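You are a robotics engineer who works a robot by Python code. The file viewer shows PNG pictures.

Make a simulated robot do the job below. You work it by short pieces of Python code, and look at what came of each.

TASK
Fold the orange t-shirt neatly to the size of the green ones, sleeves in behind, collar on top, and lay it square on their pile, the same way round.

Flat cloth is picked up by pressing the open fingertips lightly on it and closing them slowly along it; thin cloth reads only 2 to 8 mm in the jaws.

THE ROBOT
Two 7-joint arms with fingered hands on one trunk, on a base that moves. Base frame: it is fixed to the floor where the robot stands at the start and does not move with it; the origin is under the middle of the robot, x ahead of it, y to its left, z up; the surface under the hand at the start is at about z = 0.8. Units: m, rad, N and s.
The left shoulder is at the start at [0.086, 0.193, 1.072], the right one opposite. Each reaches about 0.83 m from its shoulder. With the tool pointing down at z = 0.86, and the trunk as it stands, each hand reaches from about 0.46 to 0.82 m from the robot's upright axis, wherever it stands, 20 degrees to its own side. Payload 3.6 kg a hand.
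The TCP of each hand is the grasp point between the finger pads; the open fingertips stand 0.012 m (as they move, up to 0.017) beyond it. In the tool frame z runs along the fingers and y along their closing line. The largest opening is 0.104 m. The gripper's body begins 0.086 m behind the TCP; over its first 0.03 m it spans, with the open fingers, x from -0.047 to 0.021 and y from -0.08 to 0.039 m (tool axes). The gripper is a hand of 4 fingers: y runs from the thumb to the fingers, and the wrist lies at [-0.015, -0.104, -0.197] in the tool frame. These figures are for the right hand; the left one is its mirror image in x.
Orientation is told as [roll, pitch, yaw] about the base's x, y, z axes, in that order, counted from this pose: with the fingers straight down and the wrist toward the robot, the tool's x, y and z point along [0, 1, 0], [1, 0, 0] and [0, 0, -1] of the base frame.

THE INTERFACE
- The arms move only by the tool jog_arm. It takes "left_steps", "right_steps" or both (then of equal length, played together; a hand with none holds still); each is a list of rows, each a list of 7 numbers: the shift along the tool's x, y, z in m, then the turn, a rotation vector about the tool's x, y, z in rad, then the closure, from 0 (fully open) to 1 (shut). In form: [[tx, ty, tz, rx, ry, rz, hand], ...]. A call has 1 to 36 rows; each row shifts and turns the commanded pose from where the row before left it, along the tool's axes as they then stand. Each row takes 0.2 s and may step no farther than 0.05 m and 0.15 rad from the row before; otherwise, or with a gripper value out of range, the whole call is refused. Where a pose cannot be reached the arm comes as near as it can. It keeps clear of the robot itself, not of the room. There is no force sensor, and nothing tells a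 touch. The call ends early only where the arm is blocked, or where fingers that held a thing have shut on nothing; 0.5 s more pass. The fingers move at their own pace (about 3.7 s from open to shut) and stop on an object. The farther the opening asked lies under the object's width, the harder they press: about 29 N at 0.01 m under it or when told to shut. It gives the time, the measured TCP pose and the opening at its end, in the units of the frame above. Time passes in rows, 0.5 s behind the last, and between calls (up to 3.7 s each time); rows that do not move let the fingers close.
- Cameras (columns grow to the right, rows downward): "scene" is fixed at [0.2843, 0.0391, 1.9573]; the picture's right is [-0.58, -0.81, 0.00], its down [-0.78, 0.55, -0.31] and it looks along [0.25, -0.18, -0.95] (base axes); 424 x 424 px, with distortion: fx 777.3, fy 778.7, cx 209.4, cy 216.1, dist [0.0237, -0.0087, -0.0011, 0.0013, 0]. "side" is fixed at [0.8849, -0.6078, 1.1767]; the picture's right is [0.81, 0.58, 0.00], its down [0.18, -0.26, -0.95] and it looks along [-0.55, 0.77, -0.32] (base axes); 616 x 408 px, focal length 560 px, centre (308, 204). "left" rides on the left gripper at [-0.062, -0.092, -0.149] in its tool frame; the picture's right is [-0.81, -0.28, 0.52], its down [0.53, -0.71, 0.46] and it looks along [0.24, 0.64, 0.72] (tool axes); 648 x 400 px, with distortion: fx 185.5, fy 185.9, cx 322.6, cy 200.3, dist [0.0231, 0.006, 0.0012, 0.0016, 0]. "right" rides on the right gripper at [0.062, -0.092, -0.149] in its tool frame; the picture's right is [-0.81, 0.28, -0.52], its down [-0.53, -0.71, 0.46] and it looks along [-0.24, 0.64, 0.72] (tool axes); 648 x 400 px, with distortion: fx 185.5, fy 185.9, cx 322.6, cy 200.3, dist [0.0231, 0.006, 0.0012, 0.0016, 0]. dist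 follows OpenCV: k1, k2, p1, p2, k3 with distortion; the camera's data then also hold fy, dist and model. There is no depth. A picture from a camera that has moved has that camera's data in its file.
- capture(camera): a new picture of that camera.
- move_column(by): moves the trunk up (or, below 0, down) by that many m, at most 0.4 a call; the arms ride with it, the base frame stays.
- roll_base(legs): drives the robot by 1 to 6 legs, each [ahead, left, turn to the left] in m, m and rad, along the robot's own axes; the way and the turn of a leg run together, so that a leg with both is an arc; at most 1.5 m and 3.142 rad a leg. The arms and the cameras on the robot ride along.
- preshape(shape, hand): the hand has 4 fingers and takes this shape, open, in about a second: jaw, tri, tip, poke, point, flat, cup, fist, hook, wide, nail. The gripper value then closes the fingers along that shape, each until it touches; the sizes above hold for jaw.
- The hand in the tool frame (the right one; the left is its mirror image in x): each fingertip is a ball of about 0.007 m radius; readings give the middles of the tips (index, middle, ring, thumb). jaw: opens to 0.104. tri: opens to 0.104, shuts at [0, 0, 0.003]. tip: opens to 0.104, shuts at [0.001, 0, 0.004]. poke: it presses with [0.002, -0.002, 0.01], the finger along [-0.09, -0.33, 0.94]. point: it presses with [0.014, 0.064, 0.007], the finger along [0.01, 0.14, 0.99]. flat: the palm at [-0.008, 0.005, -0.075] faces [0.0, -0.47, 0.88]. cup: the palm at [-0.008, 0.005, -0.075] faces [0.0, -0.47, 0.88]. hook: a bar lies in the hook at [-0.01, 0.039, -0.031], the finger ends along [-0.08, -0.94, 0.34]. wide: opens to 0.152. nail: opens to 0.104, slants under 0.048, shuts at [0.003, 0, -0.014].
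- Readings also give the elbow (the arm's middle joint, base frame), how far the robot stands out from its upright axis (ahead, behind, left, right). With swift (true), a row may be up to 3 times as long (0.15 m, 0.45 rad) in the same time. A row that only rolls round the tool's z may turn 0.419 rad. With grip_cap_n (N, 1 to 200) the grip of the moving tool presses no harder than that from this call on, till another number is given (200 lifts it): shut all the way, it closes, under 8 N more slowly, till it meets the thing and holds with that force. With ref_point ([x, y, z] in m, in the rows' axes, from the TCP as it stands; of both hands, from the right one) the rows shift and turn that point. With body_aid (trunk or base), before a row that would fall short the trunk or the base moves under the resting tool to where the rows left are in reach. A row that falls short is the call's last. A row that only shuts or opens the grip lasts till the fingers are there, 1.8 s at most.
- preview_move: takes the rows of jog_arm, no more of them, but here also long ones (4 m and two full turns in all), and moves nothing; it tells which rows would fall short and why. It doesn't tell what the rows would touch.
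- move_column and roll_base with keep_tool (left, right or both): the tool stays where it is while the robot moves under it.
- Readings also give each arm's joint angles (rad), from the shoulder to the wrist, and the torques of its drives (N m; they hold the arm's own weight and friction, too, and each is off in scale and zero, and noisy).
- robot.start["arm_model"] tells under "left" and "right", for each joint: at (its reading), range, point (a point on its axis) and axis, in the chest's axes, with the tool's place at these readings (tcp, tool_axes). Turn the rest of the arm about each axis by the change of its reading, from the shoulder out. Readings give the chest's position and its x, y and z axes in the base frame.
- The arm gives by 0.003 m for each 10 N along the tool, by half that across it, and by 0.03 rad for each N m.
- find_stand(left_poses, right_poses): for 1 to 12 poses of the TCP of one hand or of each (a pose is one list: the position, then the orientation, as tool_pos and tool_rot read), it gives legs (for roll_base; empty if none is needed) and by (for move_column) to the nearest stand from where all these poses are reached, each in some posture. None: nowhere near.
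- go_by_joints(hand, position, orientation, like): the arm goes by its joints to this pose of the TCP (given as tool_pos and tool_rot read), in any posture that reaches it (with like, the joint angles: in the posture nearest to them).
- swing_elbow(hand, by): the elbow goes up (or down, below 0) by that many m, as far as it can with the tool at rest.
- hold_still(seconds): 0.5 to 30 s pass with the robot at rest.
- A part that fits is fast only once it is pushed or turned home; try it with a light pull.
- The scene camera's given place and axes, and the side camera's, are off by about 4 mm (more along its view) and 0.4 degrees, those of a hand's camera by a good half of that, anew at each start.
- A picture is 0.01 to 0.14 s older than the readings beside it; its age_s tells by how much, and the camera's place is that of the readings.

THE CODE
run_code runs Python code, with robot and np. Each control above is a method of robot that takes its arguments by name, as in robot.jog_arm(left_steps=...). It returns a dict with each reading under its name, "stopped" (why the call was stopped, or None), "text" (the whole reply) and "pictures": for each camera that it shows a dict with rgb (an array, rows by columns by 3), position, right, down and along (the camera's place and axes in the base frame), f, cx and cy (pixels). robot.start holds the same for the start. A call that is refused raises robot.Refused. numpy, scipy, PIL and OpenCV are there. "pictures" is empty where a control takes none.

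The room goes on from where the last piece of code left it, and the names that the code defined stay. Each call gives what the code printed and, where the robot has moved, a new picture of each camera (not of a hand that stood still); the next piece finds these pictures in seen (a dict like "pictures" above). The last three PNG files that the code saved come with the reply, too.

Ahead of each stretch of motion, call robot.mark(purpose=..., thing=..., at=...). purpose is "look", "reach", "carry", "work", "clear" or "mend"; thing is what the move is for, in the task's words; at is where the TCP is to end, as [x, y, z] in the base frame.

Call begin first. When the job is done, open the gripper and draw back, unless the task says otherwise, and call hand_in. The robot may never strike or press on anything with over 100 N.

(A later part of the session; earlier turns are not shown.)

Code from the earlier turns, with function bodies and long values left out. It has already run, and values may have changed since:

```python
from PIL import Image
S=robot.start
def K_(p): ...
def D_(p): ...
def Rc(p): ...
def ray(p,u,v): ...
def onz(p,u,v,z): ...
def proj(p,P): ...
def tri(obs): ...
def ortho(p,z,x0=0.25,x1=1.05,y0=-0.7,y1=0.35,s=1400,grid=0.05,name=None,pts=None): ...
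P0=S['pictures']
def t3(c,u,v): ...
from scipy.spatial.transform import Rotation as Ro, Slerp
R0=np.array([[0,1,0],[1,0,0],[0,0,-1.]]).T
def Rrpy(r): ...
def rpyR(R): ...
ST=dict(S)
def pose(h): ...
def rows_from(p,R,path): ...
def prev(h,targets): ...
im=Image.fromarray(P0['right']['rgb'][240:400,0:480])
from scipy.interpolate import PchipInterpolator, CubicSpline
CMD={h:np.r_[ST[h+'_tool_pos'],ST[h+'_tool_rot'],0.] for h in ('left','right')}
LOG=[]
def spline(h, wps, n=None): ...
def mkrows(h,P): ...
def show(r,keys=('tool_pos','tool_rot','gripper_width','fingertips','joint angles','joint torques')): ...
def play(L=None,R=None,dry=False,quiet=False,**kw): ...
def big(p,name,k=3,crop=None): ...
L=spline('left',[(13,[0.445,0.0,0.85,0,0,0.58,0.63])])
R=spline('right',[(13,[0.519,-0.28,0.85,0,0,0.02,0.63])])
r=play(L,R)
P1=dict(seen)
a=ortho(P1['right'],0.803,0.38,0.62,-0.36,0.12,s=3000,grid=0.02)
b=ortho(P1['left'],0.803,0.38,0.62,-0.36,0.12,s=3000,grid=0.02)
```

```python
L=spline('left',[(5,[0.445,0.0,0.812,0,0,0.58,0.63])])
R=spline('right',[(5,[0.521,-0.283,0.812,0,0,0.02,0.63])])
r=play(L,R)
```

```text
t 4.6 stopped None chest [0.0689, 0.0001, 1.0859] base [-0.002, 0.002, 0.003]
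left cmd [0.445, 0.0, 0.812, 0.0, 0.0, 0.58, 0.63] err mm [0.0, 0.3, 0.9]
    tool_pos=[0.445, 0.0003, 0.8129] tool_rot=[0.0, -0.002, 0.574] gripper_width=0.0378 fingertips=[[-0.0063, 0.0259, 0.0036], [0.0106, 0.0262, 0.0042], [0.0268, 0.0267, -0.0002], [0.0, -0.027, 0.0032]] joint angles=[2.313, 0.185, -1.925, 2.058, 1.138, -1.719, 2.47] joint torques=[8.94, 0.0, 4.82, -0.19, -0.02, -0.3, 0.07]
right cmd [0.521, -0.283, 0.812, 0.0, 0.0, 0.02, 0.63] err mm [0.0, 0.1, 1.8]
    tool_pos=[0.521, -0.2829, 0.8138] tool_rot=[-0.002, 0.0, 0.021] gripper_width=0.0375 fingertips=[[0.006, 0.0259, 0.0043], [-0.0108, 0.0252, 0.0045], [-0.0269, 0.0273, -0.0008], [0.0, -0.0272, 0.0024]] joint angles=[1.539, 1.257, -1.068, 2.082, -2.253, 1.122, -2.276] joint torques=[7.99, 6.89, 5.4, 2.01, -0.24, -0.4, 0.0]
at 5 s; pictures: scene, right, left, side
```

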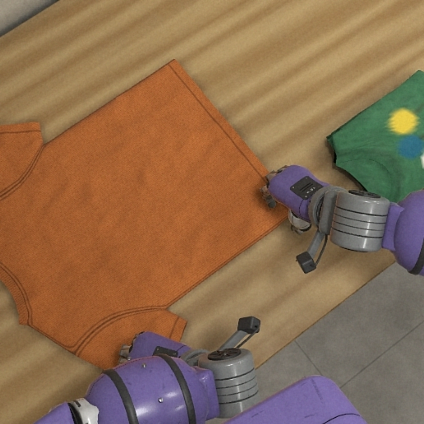

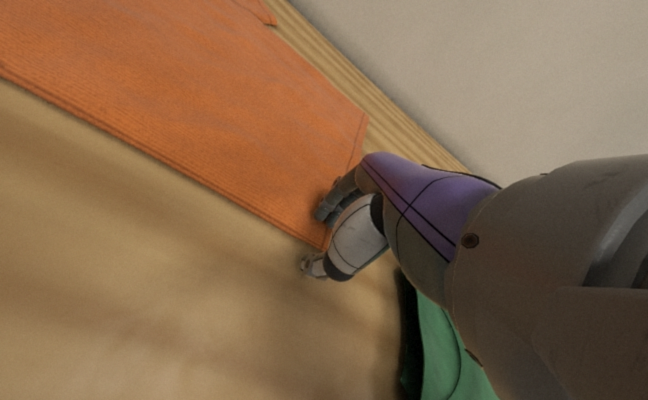

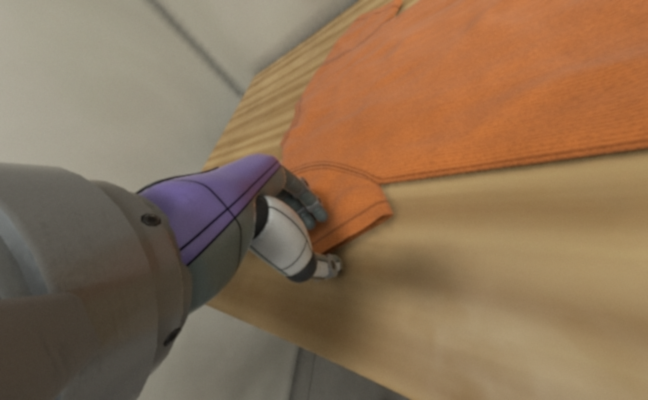

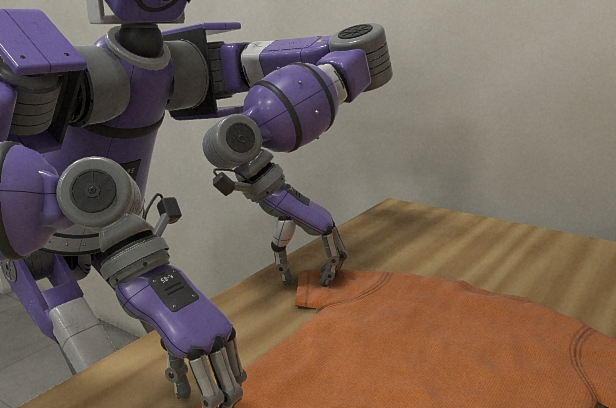

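```python
def pinch(h,dz=0.0,pitch=None,n=11,shift=0.0165,hold=3):
    c=CMD[h].copy(); yaw=c[5]; d=np.array([np.cos(yaw),np.sin(yaw),0]); P=[]
    for i in range(1,n+1+hold):
        s=min(1,i/n); q=c.copy(); q[:3]+=d*shift*s; s2=min(1,i/2)
        q[2]+=dz*s2
        if pitch is not None: q[4]=c[4]+(pitch-c[4])*s2
        q[6]=c[6]+(1-c[6])*s; P.append(q)
    return np.array(P)
robot.mark(purpose='reach',thing='orange t-shirt: pinch near sleeve and hem corner',at=[0.459,0.009,0.811])
r=play(pinch('left',-0.001,-0.04),pinch('right',-0.0005,-0.04))
def handviews(name='o1.png'):
    a=robot.capture(camera='left')['pictures']['left']['rgb'][140:320,240:440]; b=robot.capture(camera='right')['pictures']['right']['rgb'][140:320,210:410]
    im=Image.fromarray(np.hstack([a,b])); im.resize((im.width*4,im.height*4),Image.LANCZOS).save(name)
handviews()
big(robot.capture(camera='side')['pictures']['side'],'o2.png',4,(120,200,420,408))
```

```text
t 7.9 stopped None chest [0.0692, -0.0001, 1.0857] base [-0.0019, 0.002, 0.003]
left cmd [0.4588, 0.009, 0.811, 0.0, -0.04, 0.58, 1.0] err mm [0.2, -0.2, 1.0]
    tool_pos=[0.459, 0.0088, 0.812] tool_rot=[-0.002, -0.044, 0.581] gripper_width=0.0037 fingertips=[[-0.0049, 0.0072, 0.0027], [0.0128, 0.0099, 0.003], [0.0267, 0.0069, 0.0001], [0.0018, 0.0061, -0.0033]] joint angles=[2.316, 0.194, -1.948, 2.042, 1.101, -1.724, 2.457] joint torques=[9.32, 0.61, 4.38, 0.37, 0.12, -0.49, 0.04]
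right cmd [0.5375, -0.2827, 0.8115, 0.0, -0.04, 0.02, 1.0] err mm [0.0, 0.2, 0.3]
    tool_pos=[0.5375, -0.2825, 0.8118] tool_rot=[0.002, -0.042, 0.021] gripper_width=0.0019 fingertips=[[0.0073, 0.0029, 0.0022], [-0.0117, 0.0059, 0.0023], [-0.0278, 0.0035, 0.0], [-0.0002, 0.0065, -0.0043]] joint angles=[1.532, 1.232, -1.066, 2.046, -2.297, 1.086, -2.274] joint torques=[8.88, 6.37, 5.67, 1.84, -0.19, -0.25, -0.05]
at 8 s; pictures: scene, right, left, side, o1.png, o2.png
```

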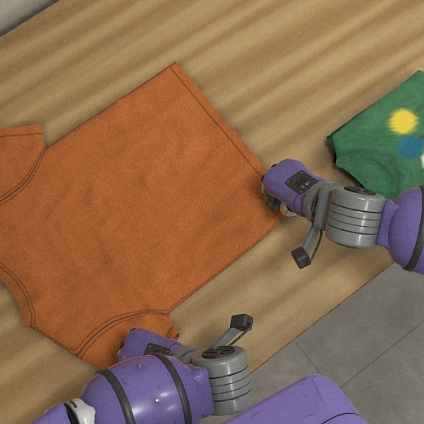

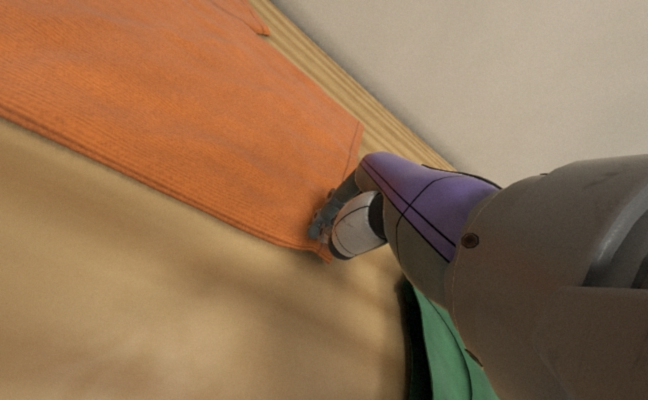

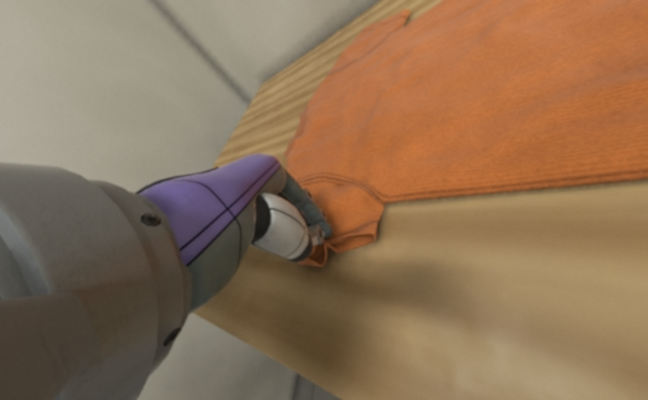

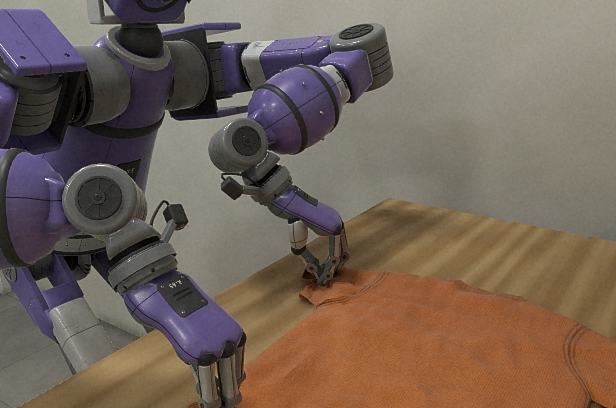

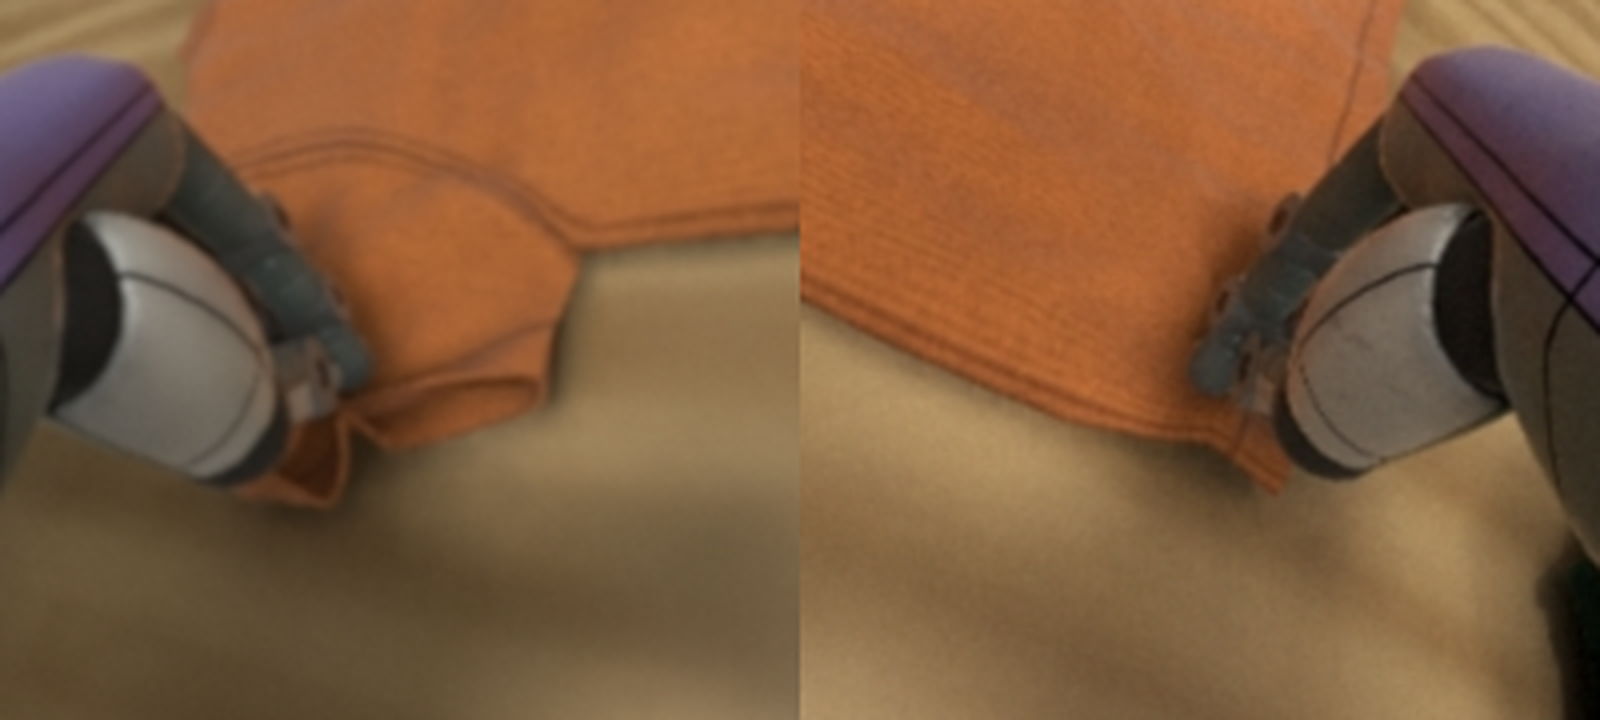

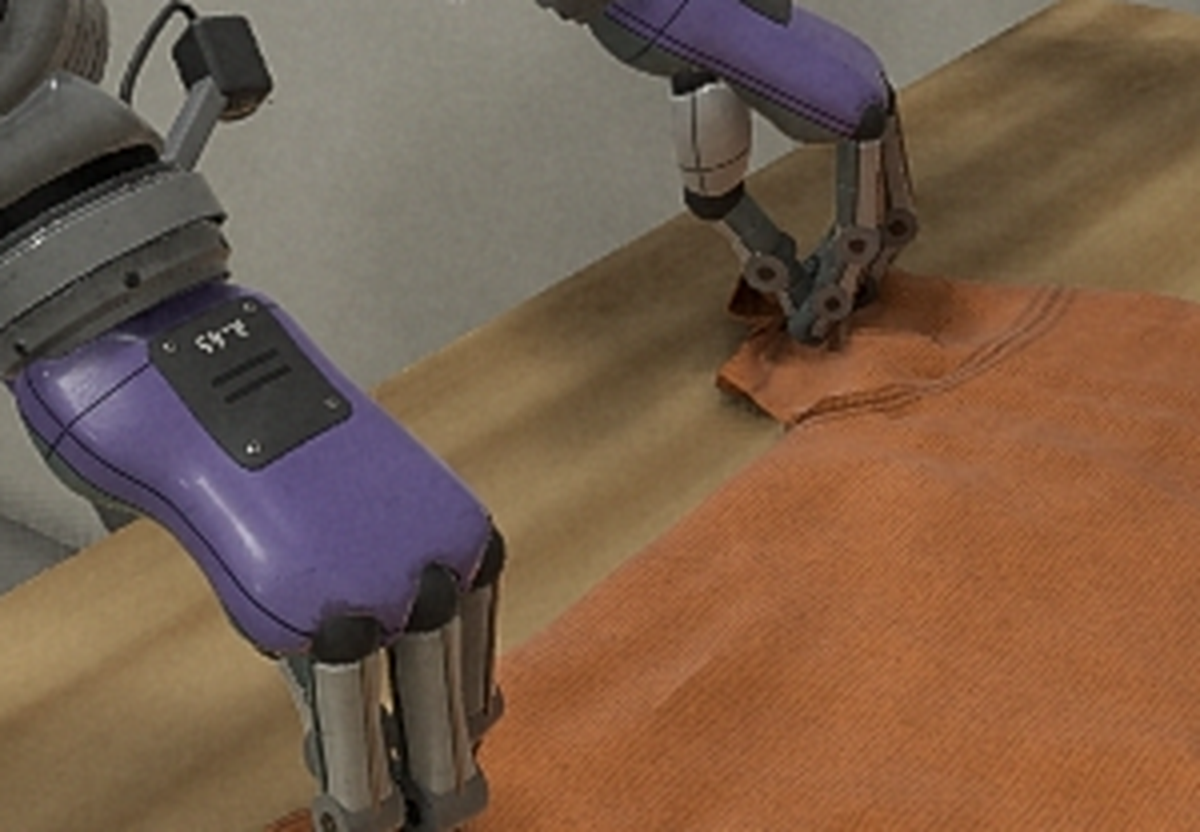

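```python
L=spline('left',[(4,[0.49,0.011,0.862,0,-0.02,0.40,1]),(9,[0.575,0.011,0.915,0,0,0.0,1])])
R=spline('right',[(4,[0.549,-0.283,0.833,0,-0.02,0.02,1]),(9,[0.582,-0.282,0.856,0,0,0.02,1])])
play(L,R,dry=True)
robot.mark(purpose='work',thing='orange t-shirt: fold near side and sleeve in',at=[0.70,0.011,0.83])
r=play(L,R)
handviews()
big(robot.capture(camera='side')['pictures']['side'],'o2.png',3,(120,120,616,408))
ortho(robot.capture(camera='scene')['pictures']['scene'],0.803,0.35,1.0,-0.45,0.25,s=1600,name='o3.png');
```

```text
left_steps 9 max step 0.0268 0.107
right_steps 9 max step 0.0108 0.007
every row is in reach
left fingertips at the last pose, as now bent (base frame): [[0.582, 0.006, 0.912], [0.585, 0.024, 0.912], [0.58, 0.038, 0.915], [0.581, 0.013, 0.918]]
right fingertips at the last pose, as now bent (base frame): [[0.585, -0.276, 0.854], [0.588, -0.294, 0.853], [0.584, -0.31, 0.855], [0.589, -0.284, 0.859]]
t 10.6 stopped None chest [0.07, 0.0, 1.0824] base [-0.002, 0.002, 0.003]
left cmd [0.575, 0.011, 0.915, 0.0, -0.0, 0.0, 1.0] err mm [0.2, 0.2, 0.1]
    tool_pos=[0.5752, 0.0112, 0.9151] tool_rot=[-0.002, -0.005, -0.002] gripper_width=0.0025 fingertips=[[-0.0057, 0.0058, 0.0028], [0.0122, 0.01, 0.0042], [0.0271, 0.0036, -0.0004], [0.0018, 0.0061, -0.0033]] joint angles=[2.492, 0.421, -1.84, 1.798, 1.173, -1.262, 1.48] joint torques=[10.9, 0.73, 7.24, -0.62, -0.99, -0.07, 0.09]
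right cmd [0.582, -0.282, 0.856, 0.0, -0.0, 0.02, 1.0] err mm [-0.3, -0.4, 0.1]
    tool_pos=[0.5817, -0.2824, 0.8561] tool_rot=[-0.002, 0.002, 0.023] gripper_width=0.0031 fingertips=[[0.0074, 0.0042, 0.0053], [-0.0108, 0.0046, 0.0045], [-0.0278, 0.0035, 0.0], [-0.0017, -0.0091, 0.0012]] joint angles=[1.693, 1.094, -1.023, 1.859, -2.147, 1.237, -2.44] joint torques=[12.49, 5.23, 6.87, 2.41, -0.33, -0.81, 0.01]
at 11 s; pictures: scene, right, left, side, o1.png, o2.png, o3.png
```

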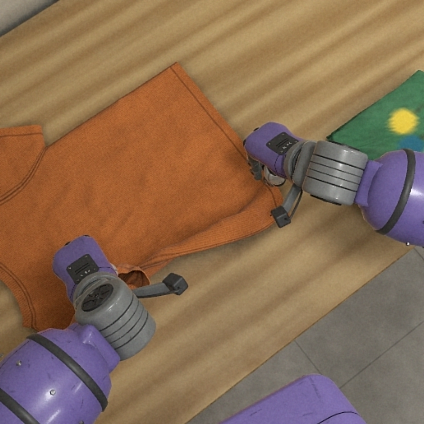

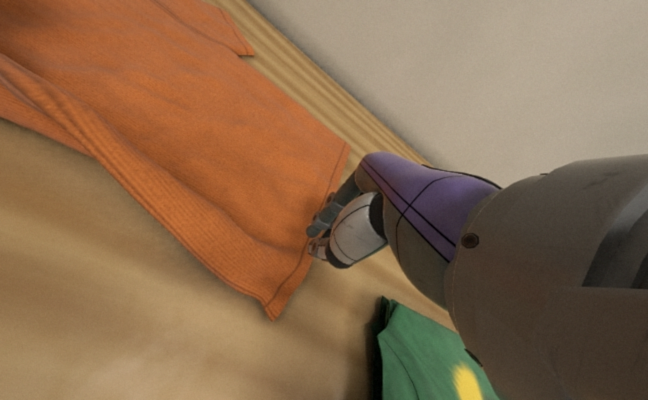

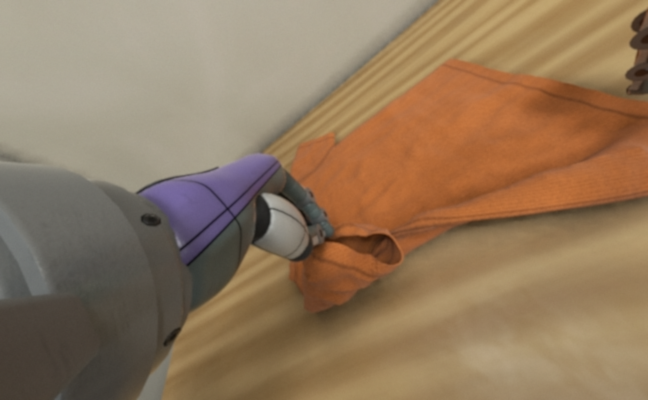

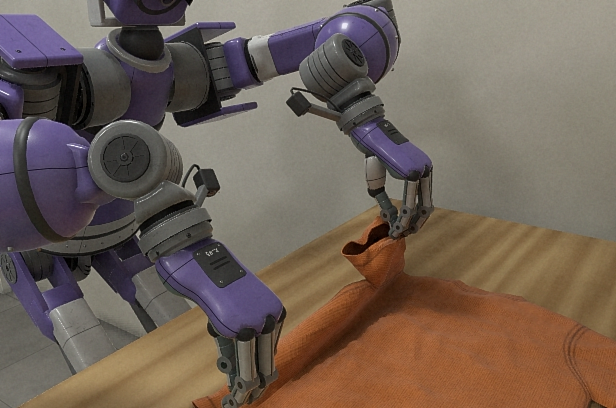

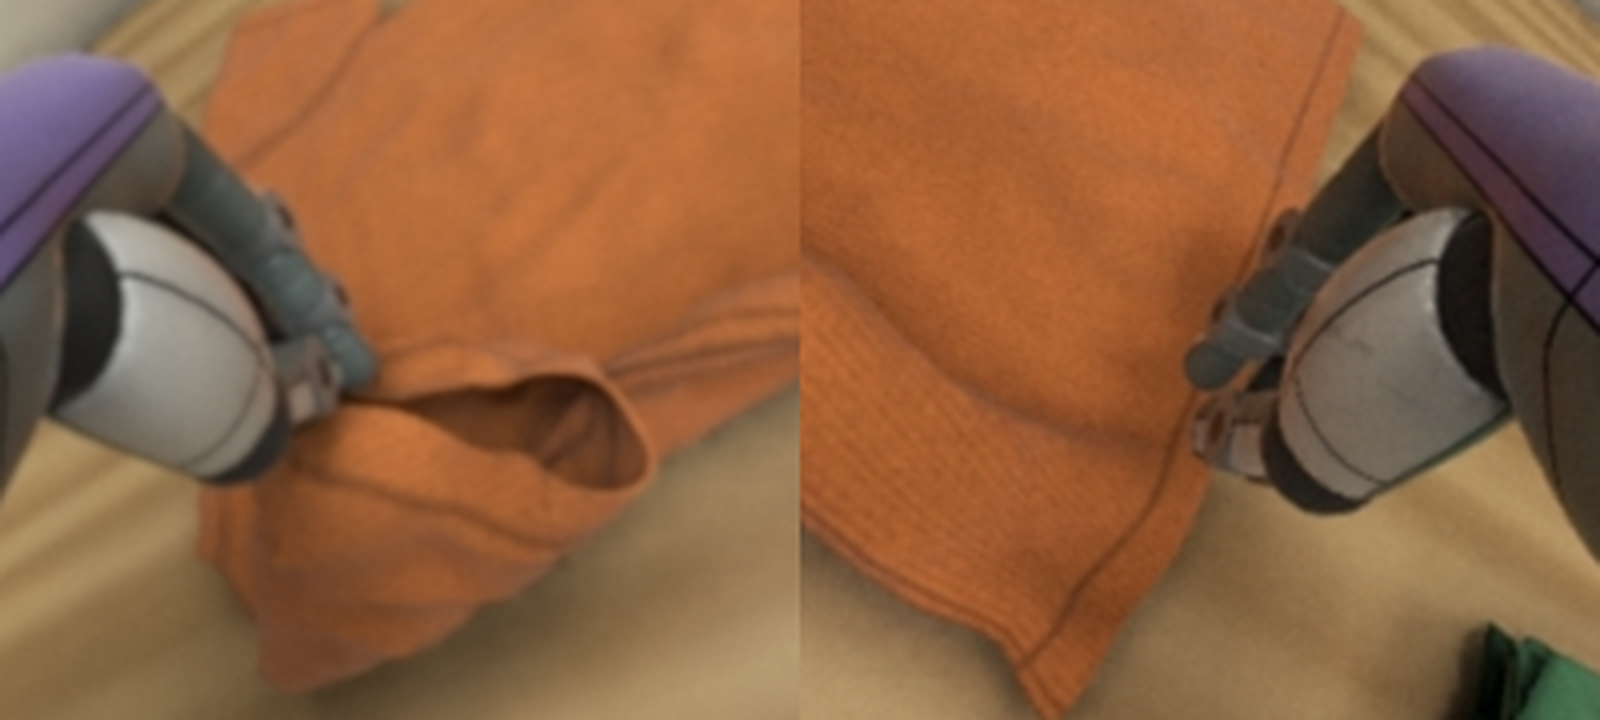

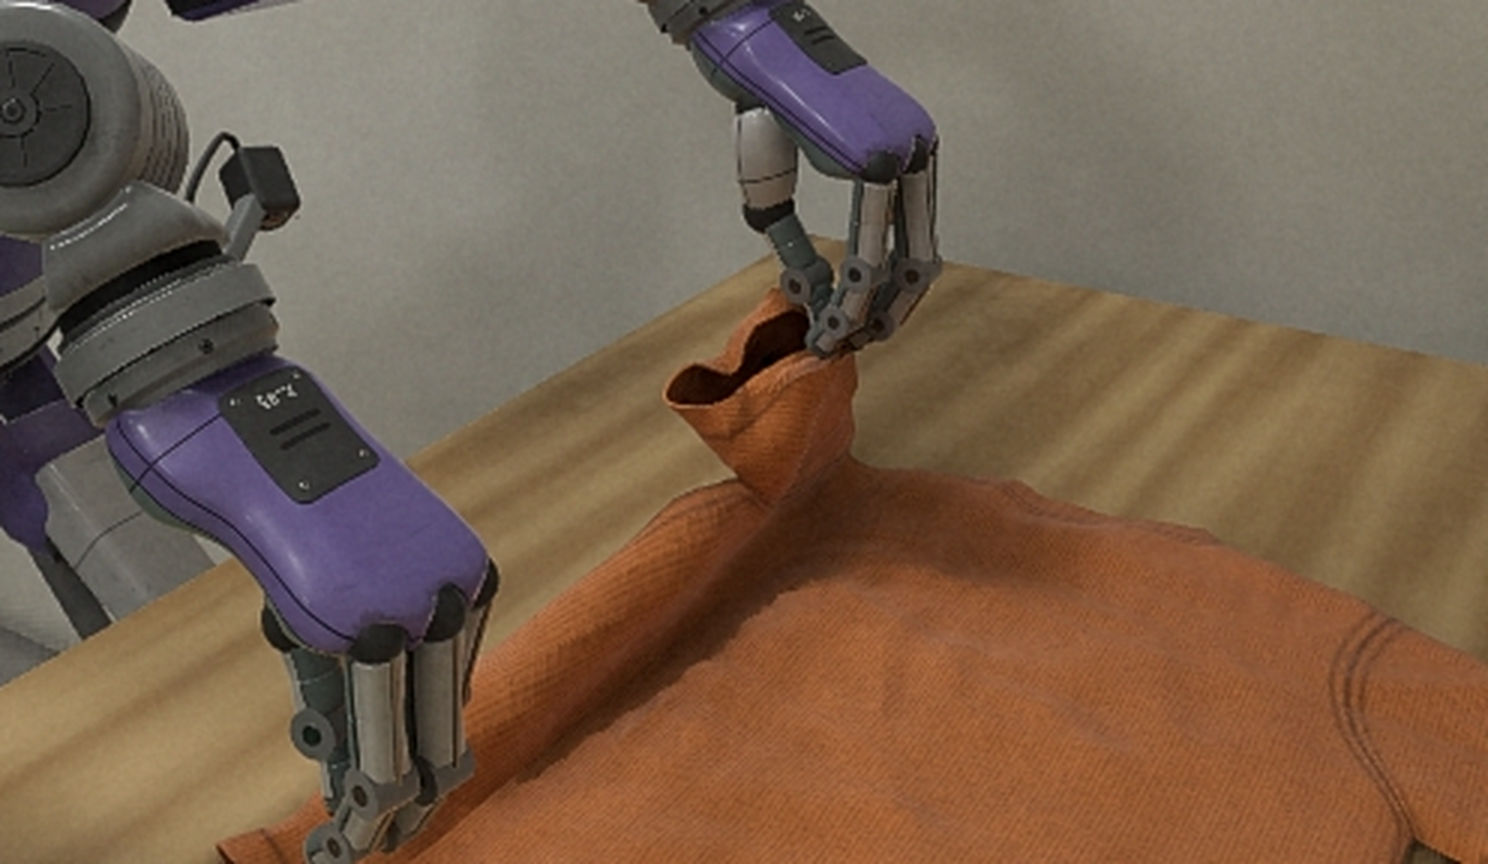

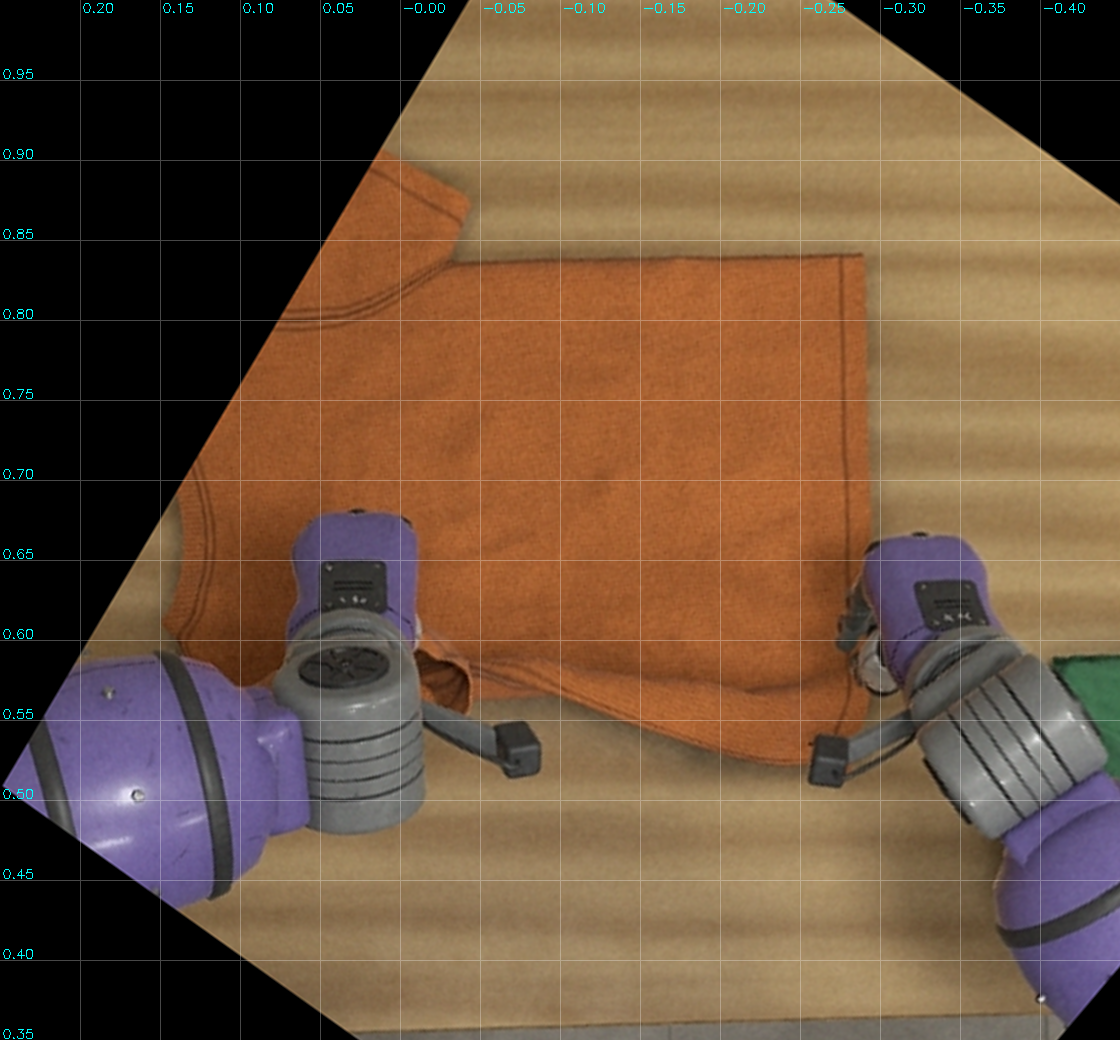

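```python
def caps(): return {c:robot.capture(camera=c)['pictures'][c] for c in ('scene','side','left','right')}
P2=caps()
big(P2['right'],'o1.png',4,(0,40,400,360)); big(P2['left'],'o2.png',4,(280,40,648,330)); big(P2['scene'],'o3.png',7,(120,140,320,320))
```

```text
at 11 s; pictures: o1.png, o2.png, o3.png
```

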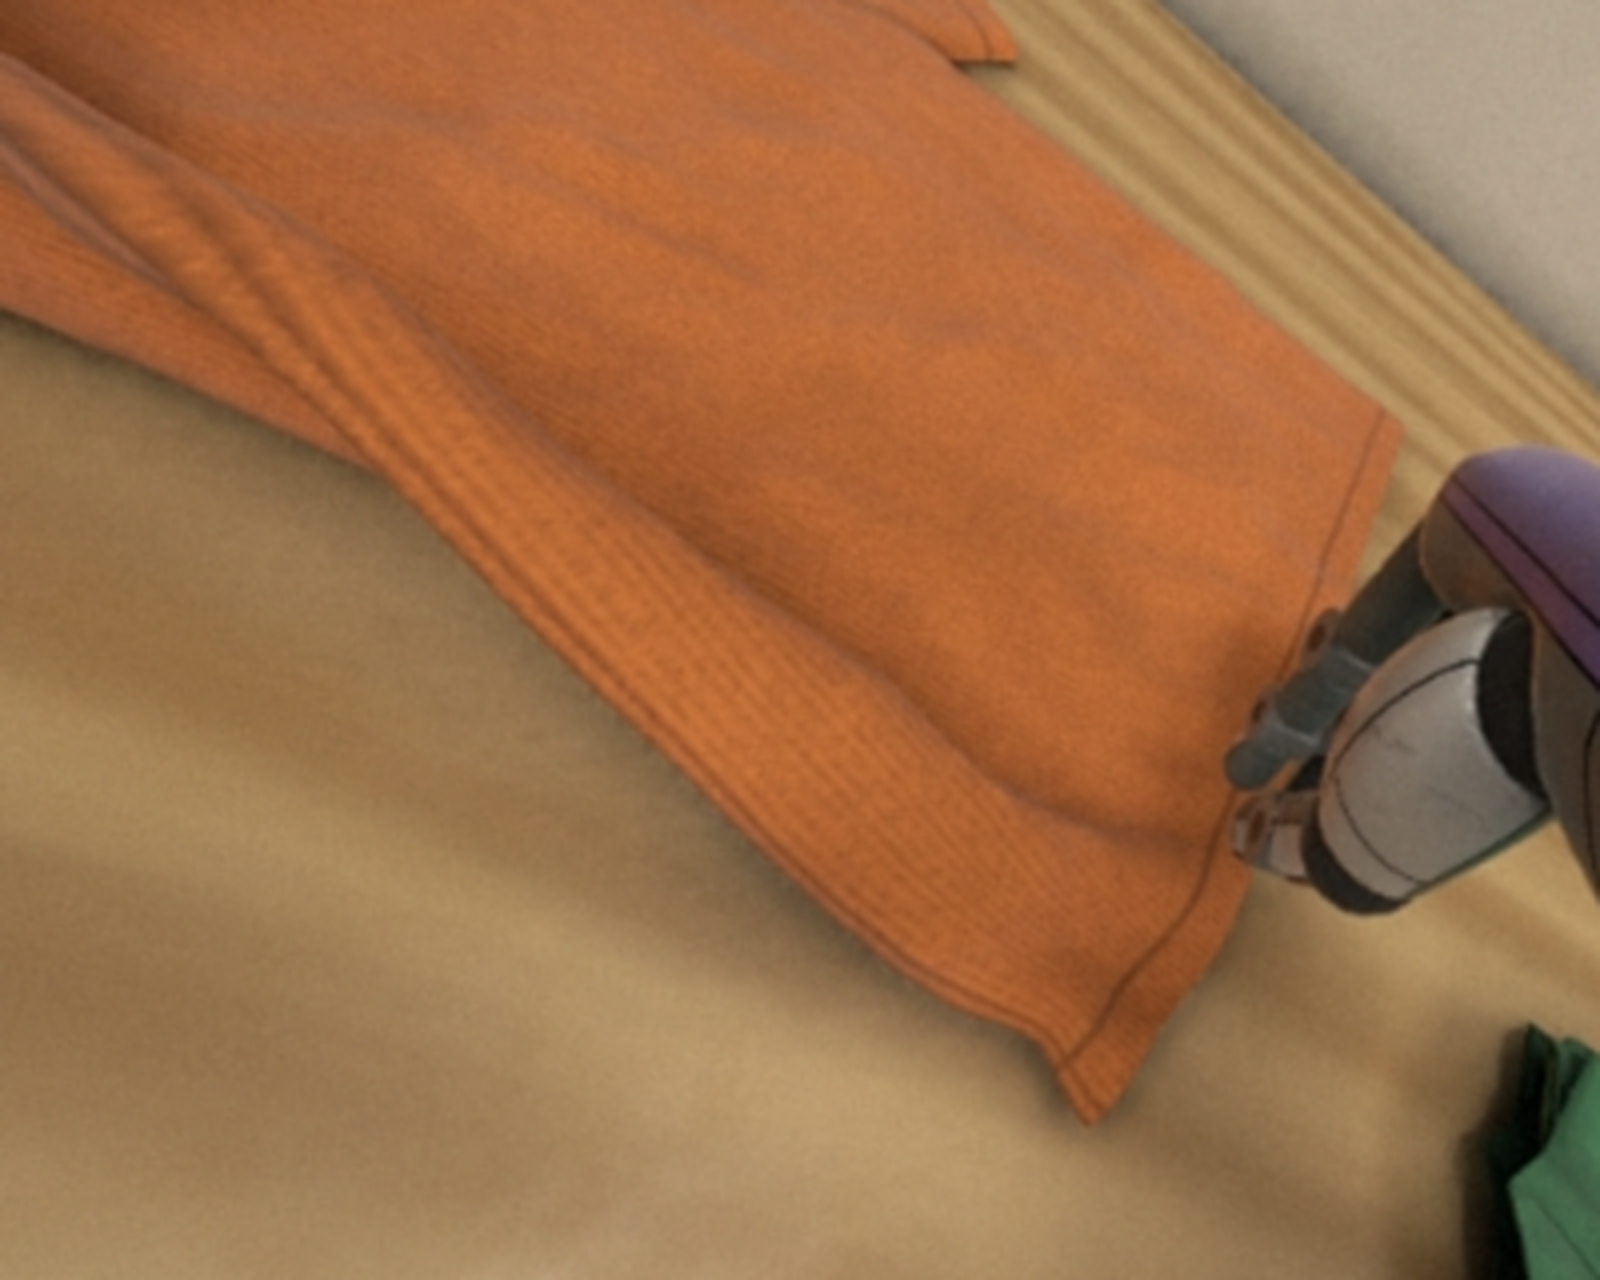

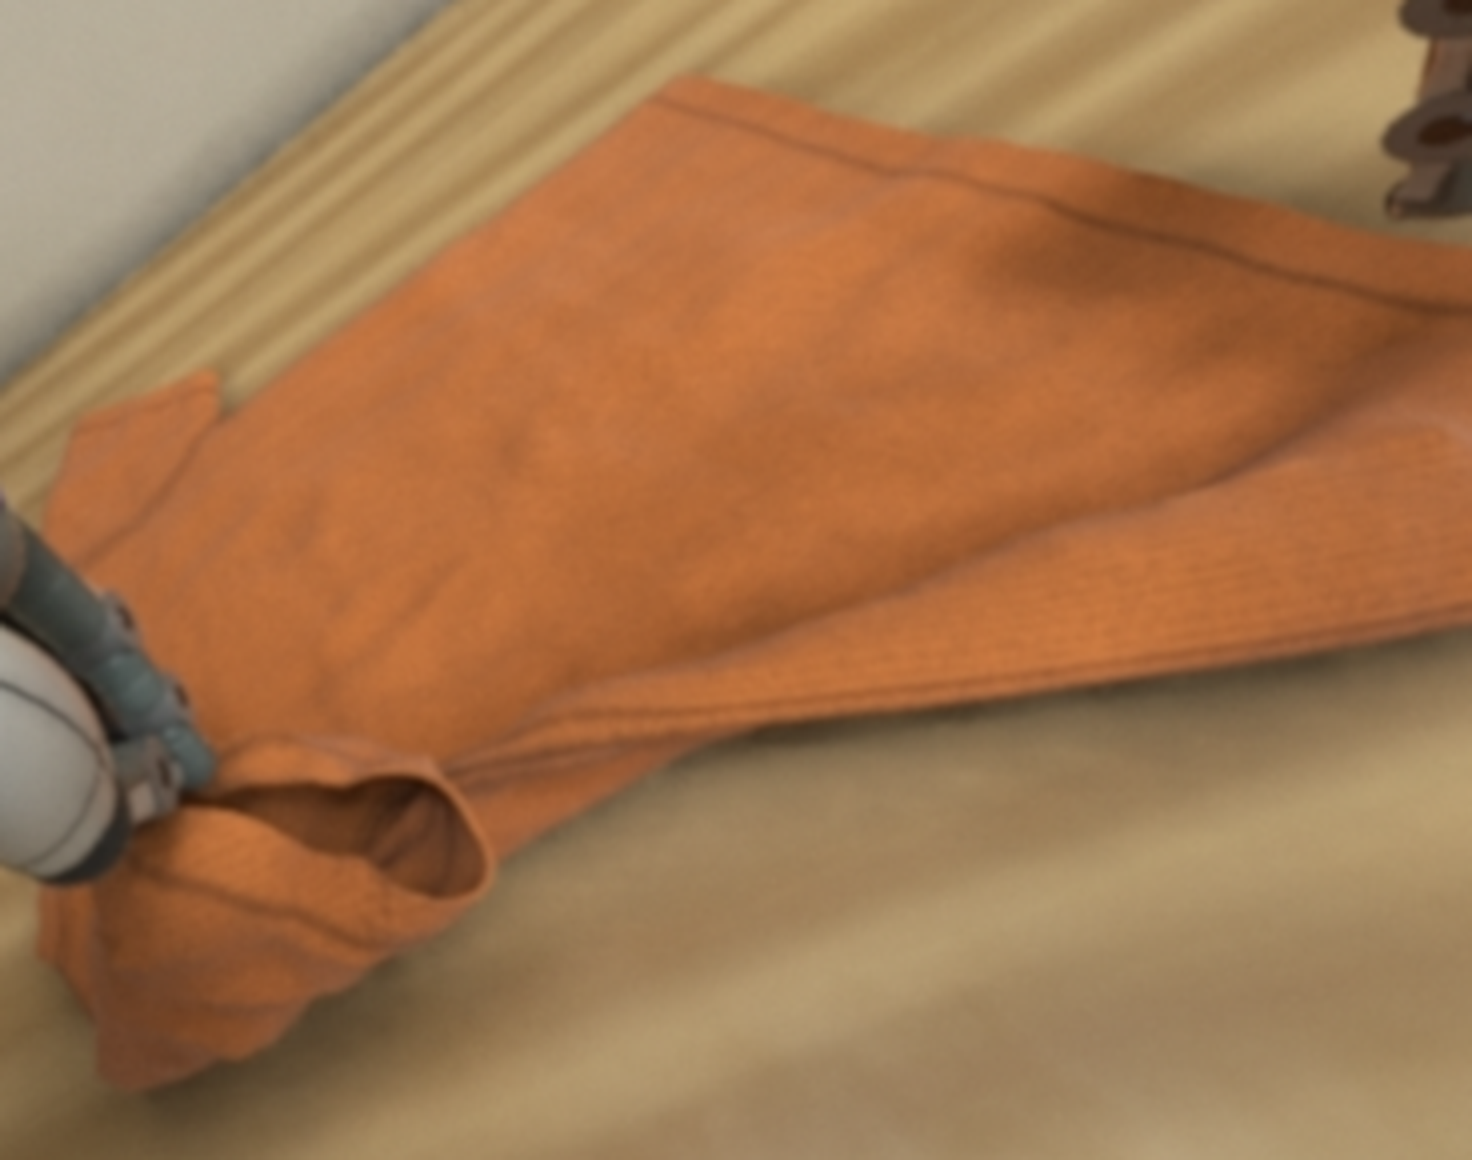

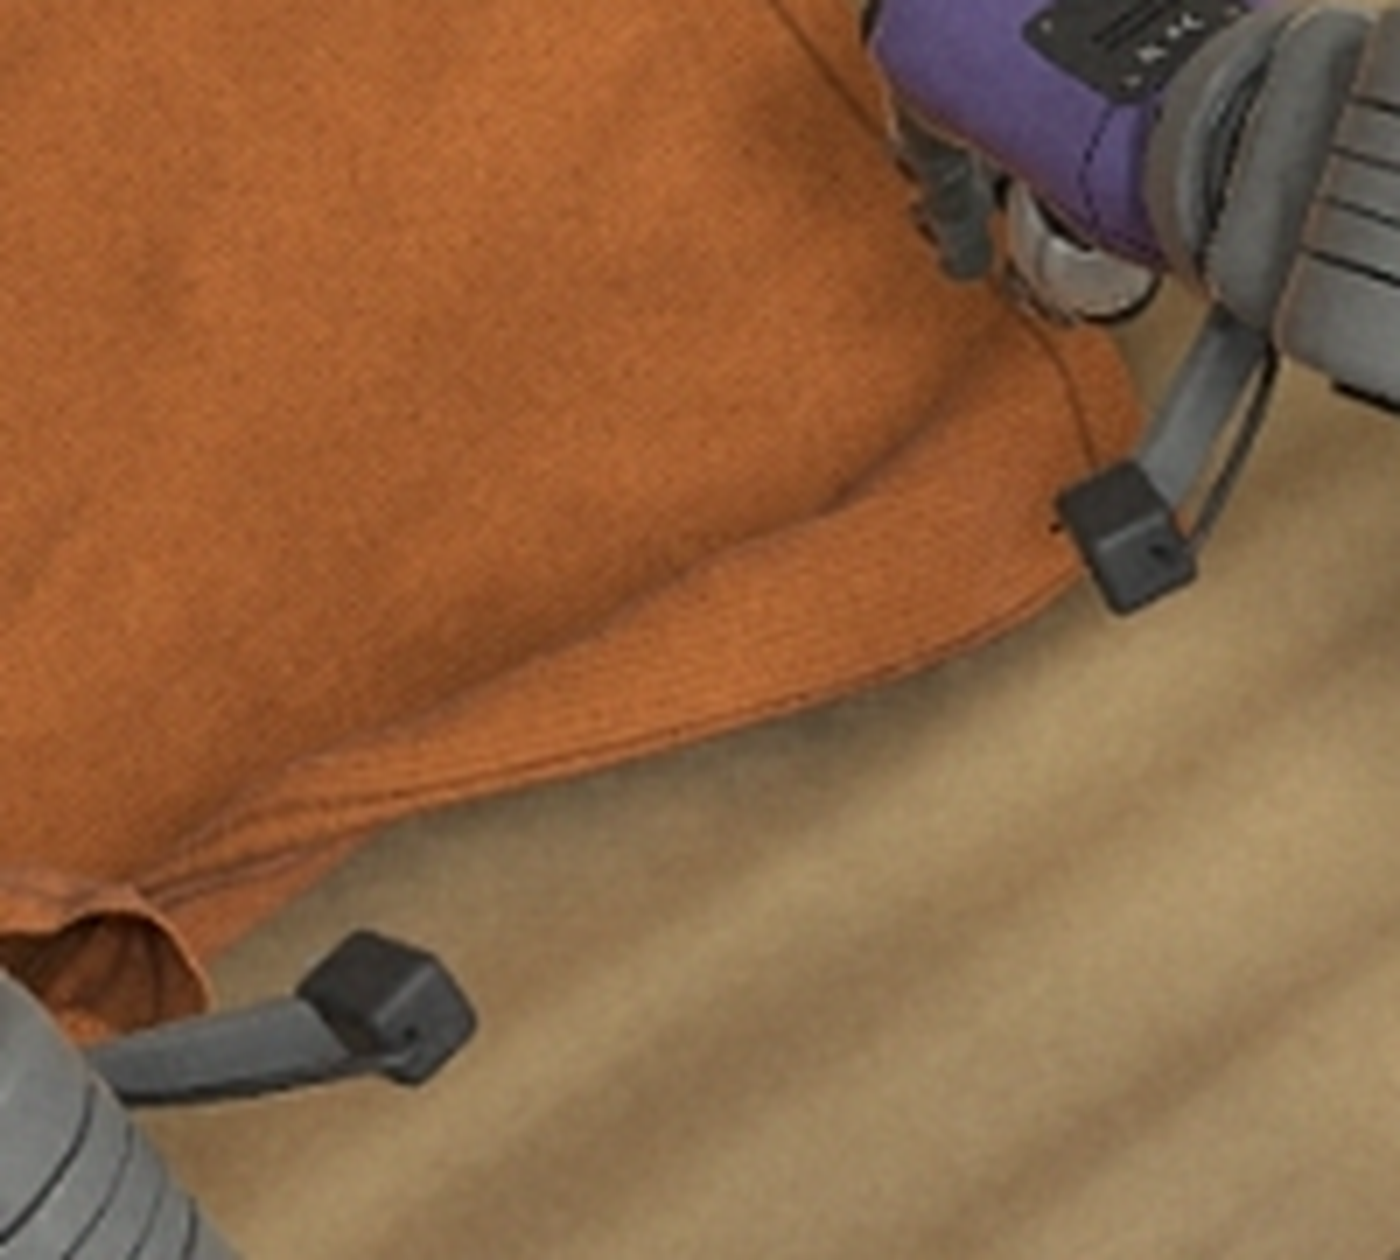

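```python
def cr(u,v,k,c): return ((u+.5)/k-.5+c[0],(v+.5)/k-.5+c[1])
def curve_tri(pa,ptsa,pb,ptsb,zr=(0.79,0.90)):
    ptsb=np.array(ptsb); d=np.r_[0,np.cumsum(np.linalg.norm(np.diff(ptsb,axis=0),axis=1))]; s=np.linspace(0,d[-1],600)
    B=np.c_[np.interp(s,d,ptsb[:,0]),np.interp(s,d,ptsb[:,1])]
    for u,v in ptsa:
        zs=np.arange(zr[0],zr[1],0.0005); X=np.array([onz(pa,u,v,z) for z in zs]); U=proj(pb,X)
        e=np.linalg.norm(U[:,None]-B[None],axis=2).min(1); i=e.argmin(); print(np.round(X[i],4),round(e[i],2))
A=[cr(u,v,4,(0,40)) for u,v in [(400,490),(560,660),(700,790),(800,885),(900,975),(950,1005),(1030,1040),(1060,1080),(1090,1125)]]
B=[cr(u,v,7,(120,140)) for u,v in [(380,830),(560,780),(700,735),(850,690),(980,640),(1075,585)]]
print('scene');curve_tri(P2['right'],A,P2['scene'],B)
print('corner',tri([(P2['right'],*A[-1]),(P2['side'],120+219/3,120+848/3)]))
print([np.round(onz(P2['right'],*a,0.803),4) for a in A])
ortho(P2['right'],0.806,0.48,0.66,-0.34,-0.1,s=5000,grid=0.02,name='o1.png');
big(P2['side'],'o2.png',6,(160,280,400,408))
```

```text
scene
[ 0.5507 -0.1107  0.834 ] 0.05
[ 0.5347 -0.1526  0.8425] 0.03
[ 0.5286 -0.1807  0.8315] 0.04
[ 0.5216 -0.2054  0.832 ] 0.02
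[ 0.5114 -0.2289  0.858 ] 0.01
[ 0.511  -0.2386  0.8555] 0.13
[ 0.5215 -0.2672  0.79  ] 7.86
[ 0.5068 -0.2587  0.8655] 15.16
[ 0.4996 -0.2556  0.8995] 19.32
corner (array([ 0.50940847, -0.28648598,  0.80283296]), [0.0005, 0.0005])
[array([ 0.562 , -0.0904,  0.803 ]), array([ 0.546 , -0.1355,  0.803 ]), array([ 0.5352, -0.1738,  0.803 ]), array([ 0.5272, -0.2025,  0.803 ]), array([ 0.52  , -0.2313,  0.803 ]), array([ 0.5189, -0.2443,  0.803 ]), array([ 0.5195, -0.2644,  0.803 ]), array([ 0.515 , -0.2751,  0.803 ]), array([ 0.5098, -0.2861,  0.803 ])]
at 11 s; pictures: o1.png, o2.png
```

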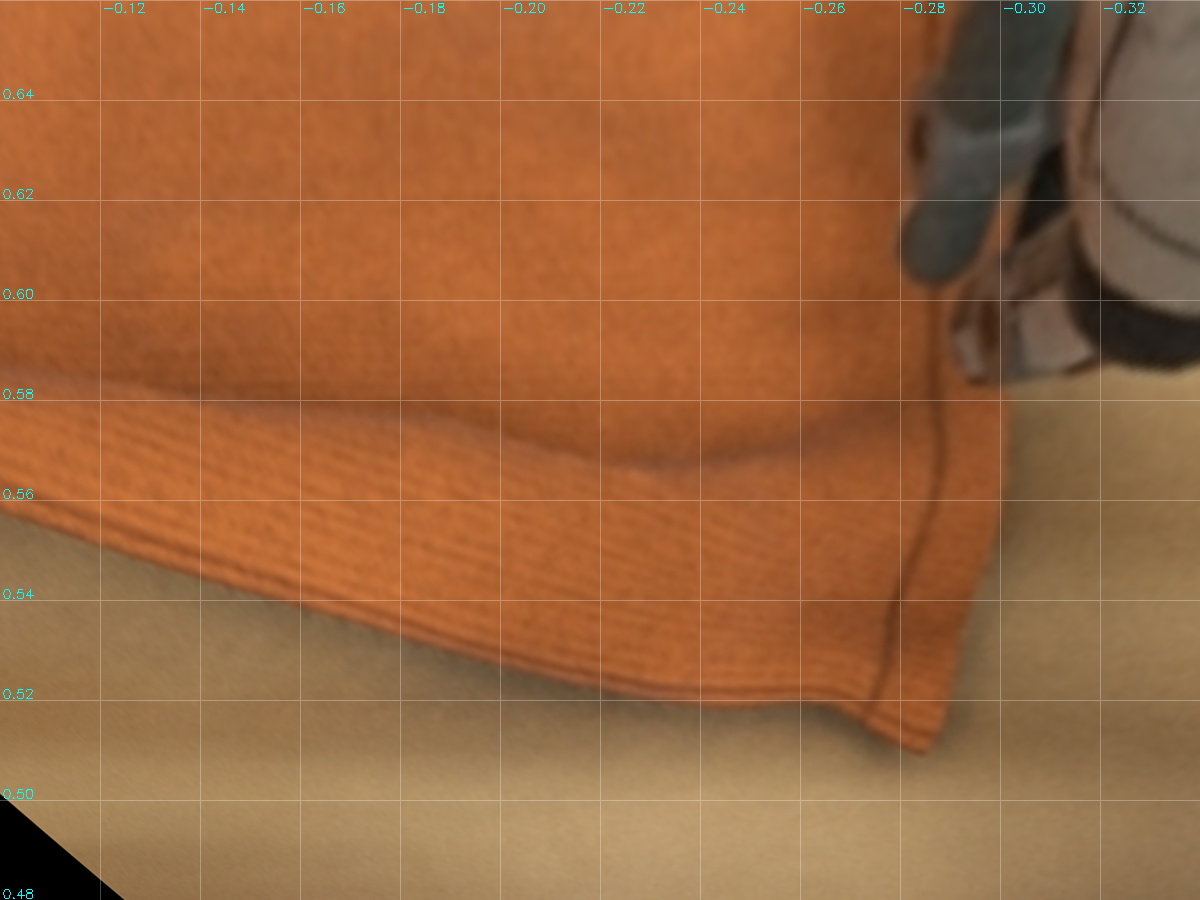

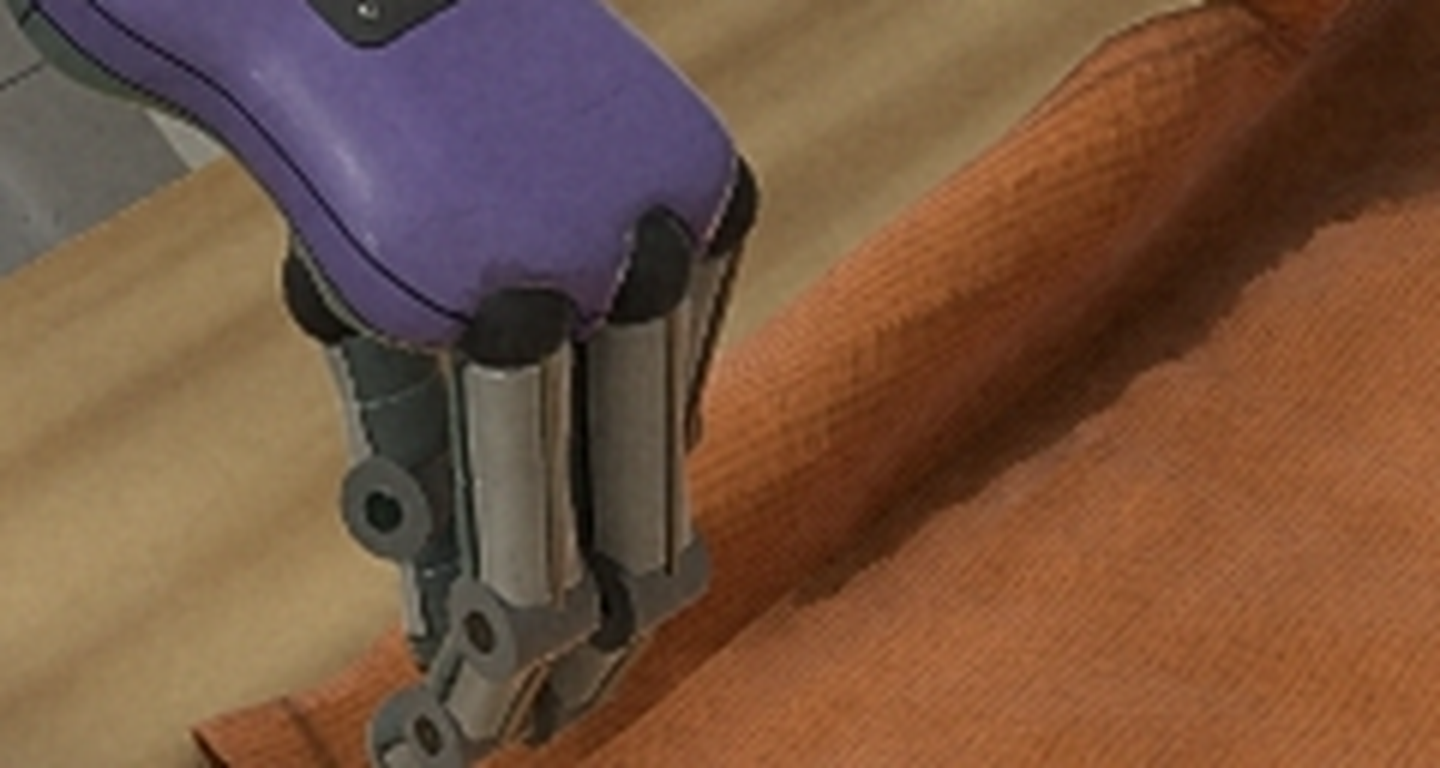

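```python
R=spline('right',[(9,[0.522,-0.258,0.856,0,-0.08,0.0,0.55])])
robot.mark(purpose='mend',thing='orange t-shirt: grip the near hem corner anew',at=[0.522,-0.258,0.812])
r=play(None,R)
P3=caps()
big(P3['right'],'o1.png',4,(0,40,400,360));big(P3['side'],'o2.png',6,(120,280,400,408))
```

```text
t 13.2 stopped None chest [0.07, 0.0, 1.0824] base [-0.002, 0.002, 0.003]
left cmd [0.575, 0.011, 0.915, 0.0, -0.0, 0.0, 1.0] err mm [-0.1, 0.2, -0.3]
    tool_pos=[0.5749, 0.0112, 0.9147] tool_rot=[-0.002, -0.005, 0.0] gripper_width=0.0025 fingertips=[[-0.0057, 0.0058, 0.0028], [0.0122, 0.01, 0.0042], [0.0271, 0.0036, -0.0004], [0.0018, 0.0061, -0.0033]] joint angles=[2.492, 0.421, -1.84, 1.799, 1.173, -1.262, 1.482] joint torques=[11.46, 0.08, 7.26, -1.06, -0.95, -0.11, 0.13]
right cmd [0.522, -0.258, 0.856, 0.0, -0.08, -0.0, 0.55] err mm [-0.3, 0.5, -0.1]
    tool_pos=[0.5217, -0.2575, 0.8559] tool_rot=[0.0, -0.073, -0.002] gripper_width=0.045 fingertips=[[0.0068, 0.03, 0.0042], [-0.0119, 0.0305, 0.0043], [-0.0277, 0.0312, 0.0001], [-0.0006, -0.0308, 0.0024]] joint angles=[1.597, 1.23, -1.011, 2.19, -2.286, 1.246, -2.178] joint torques=[10.25, 5.68, 6.63, 1.52, -0.34, -0.53, -0.06]
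at 13 s; pictures: scene, right, side, o1.png, o2.png
```

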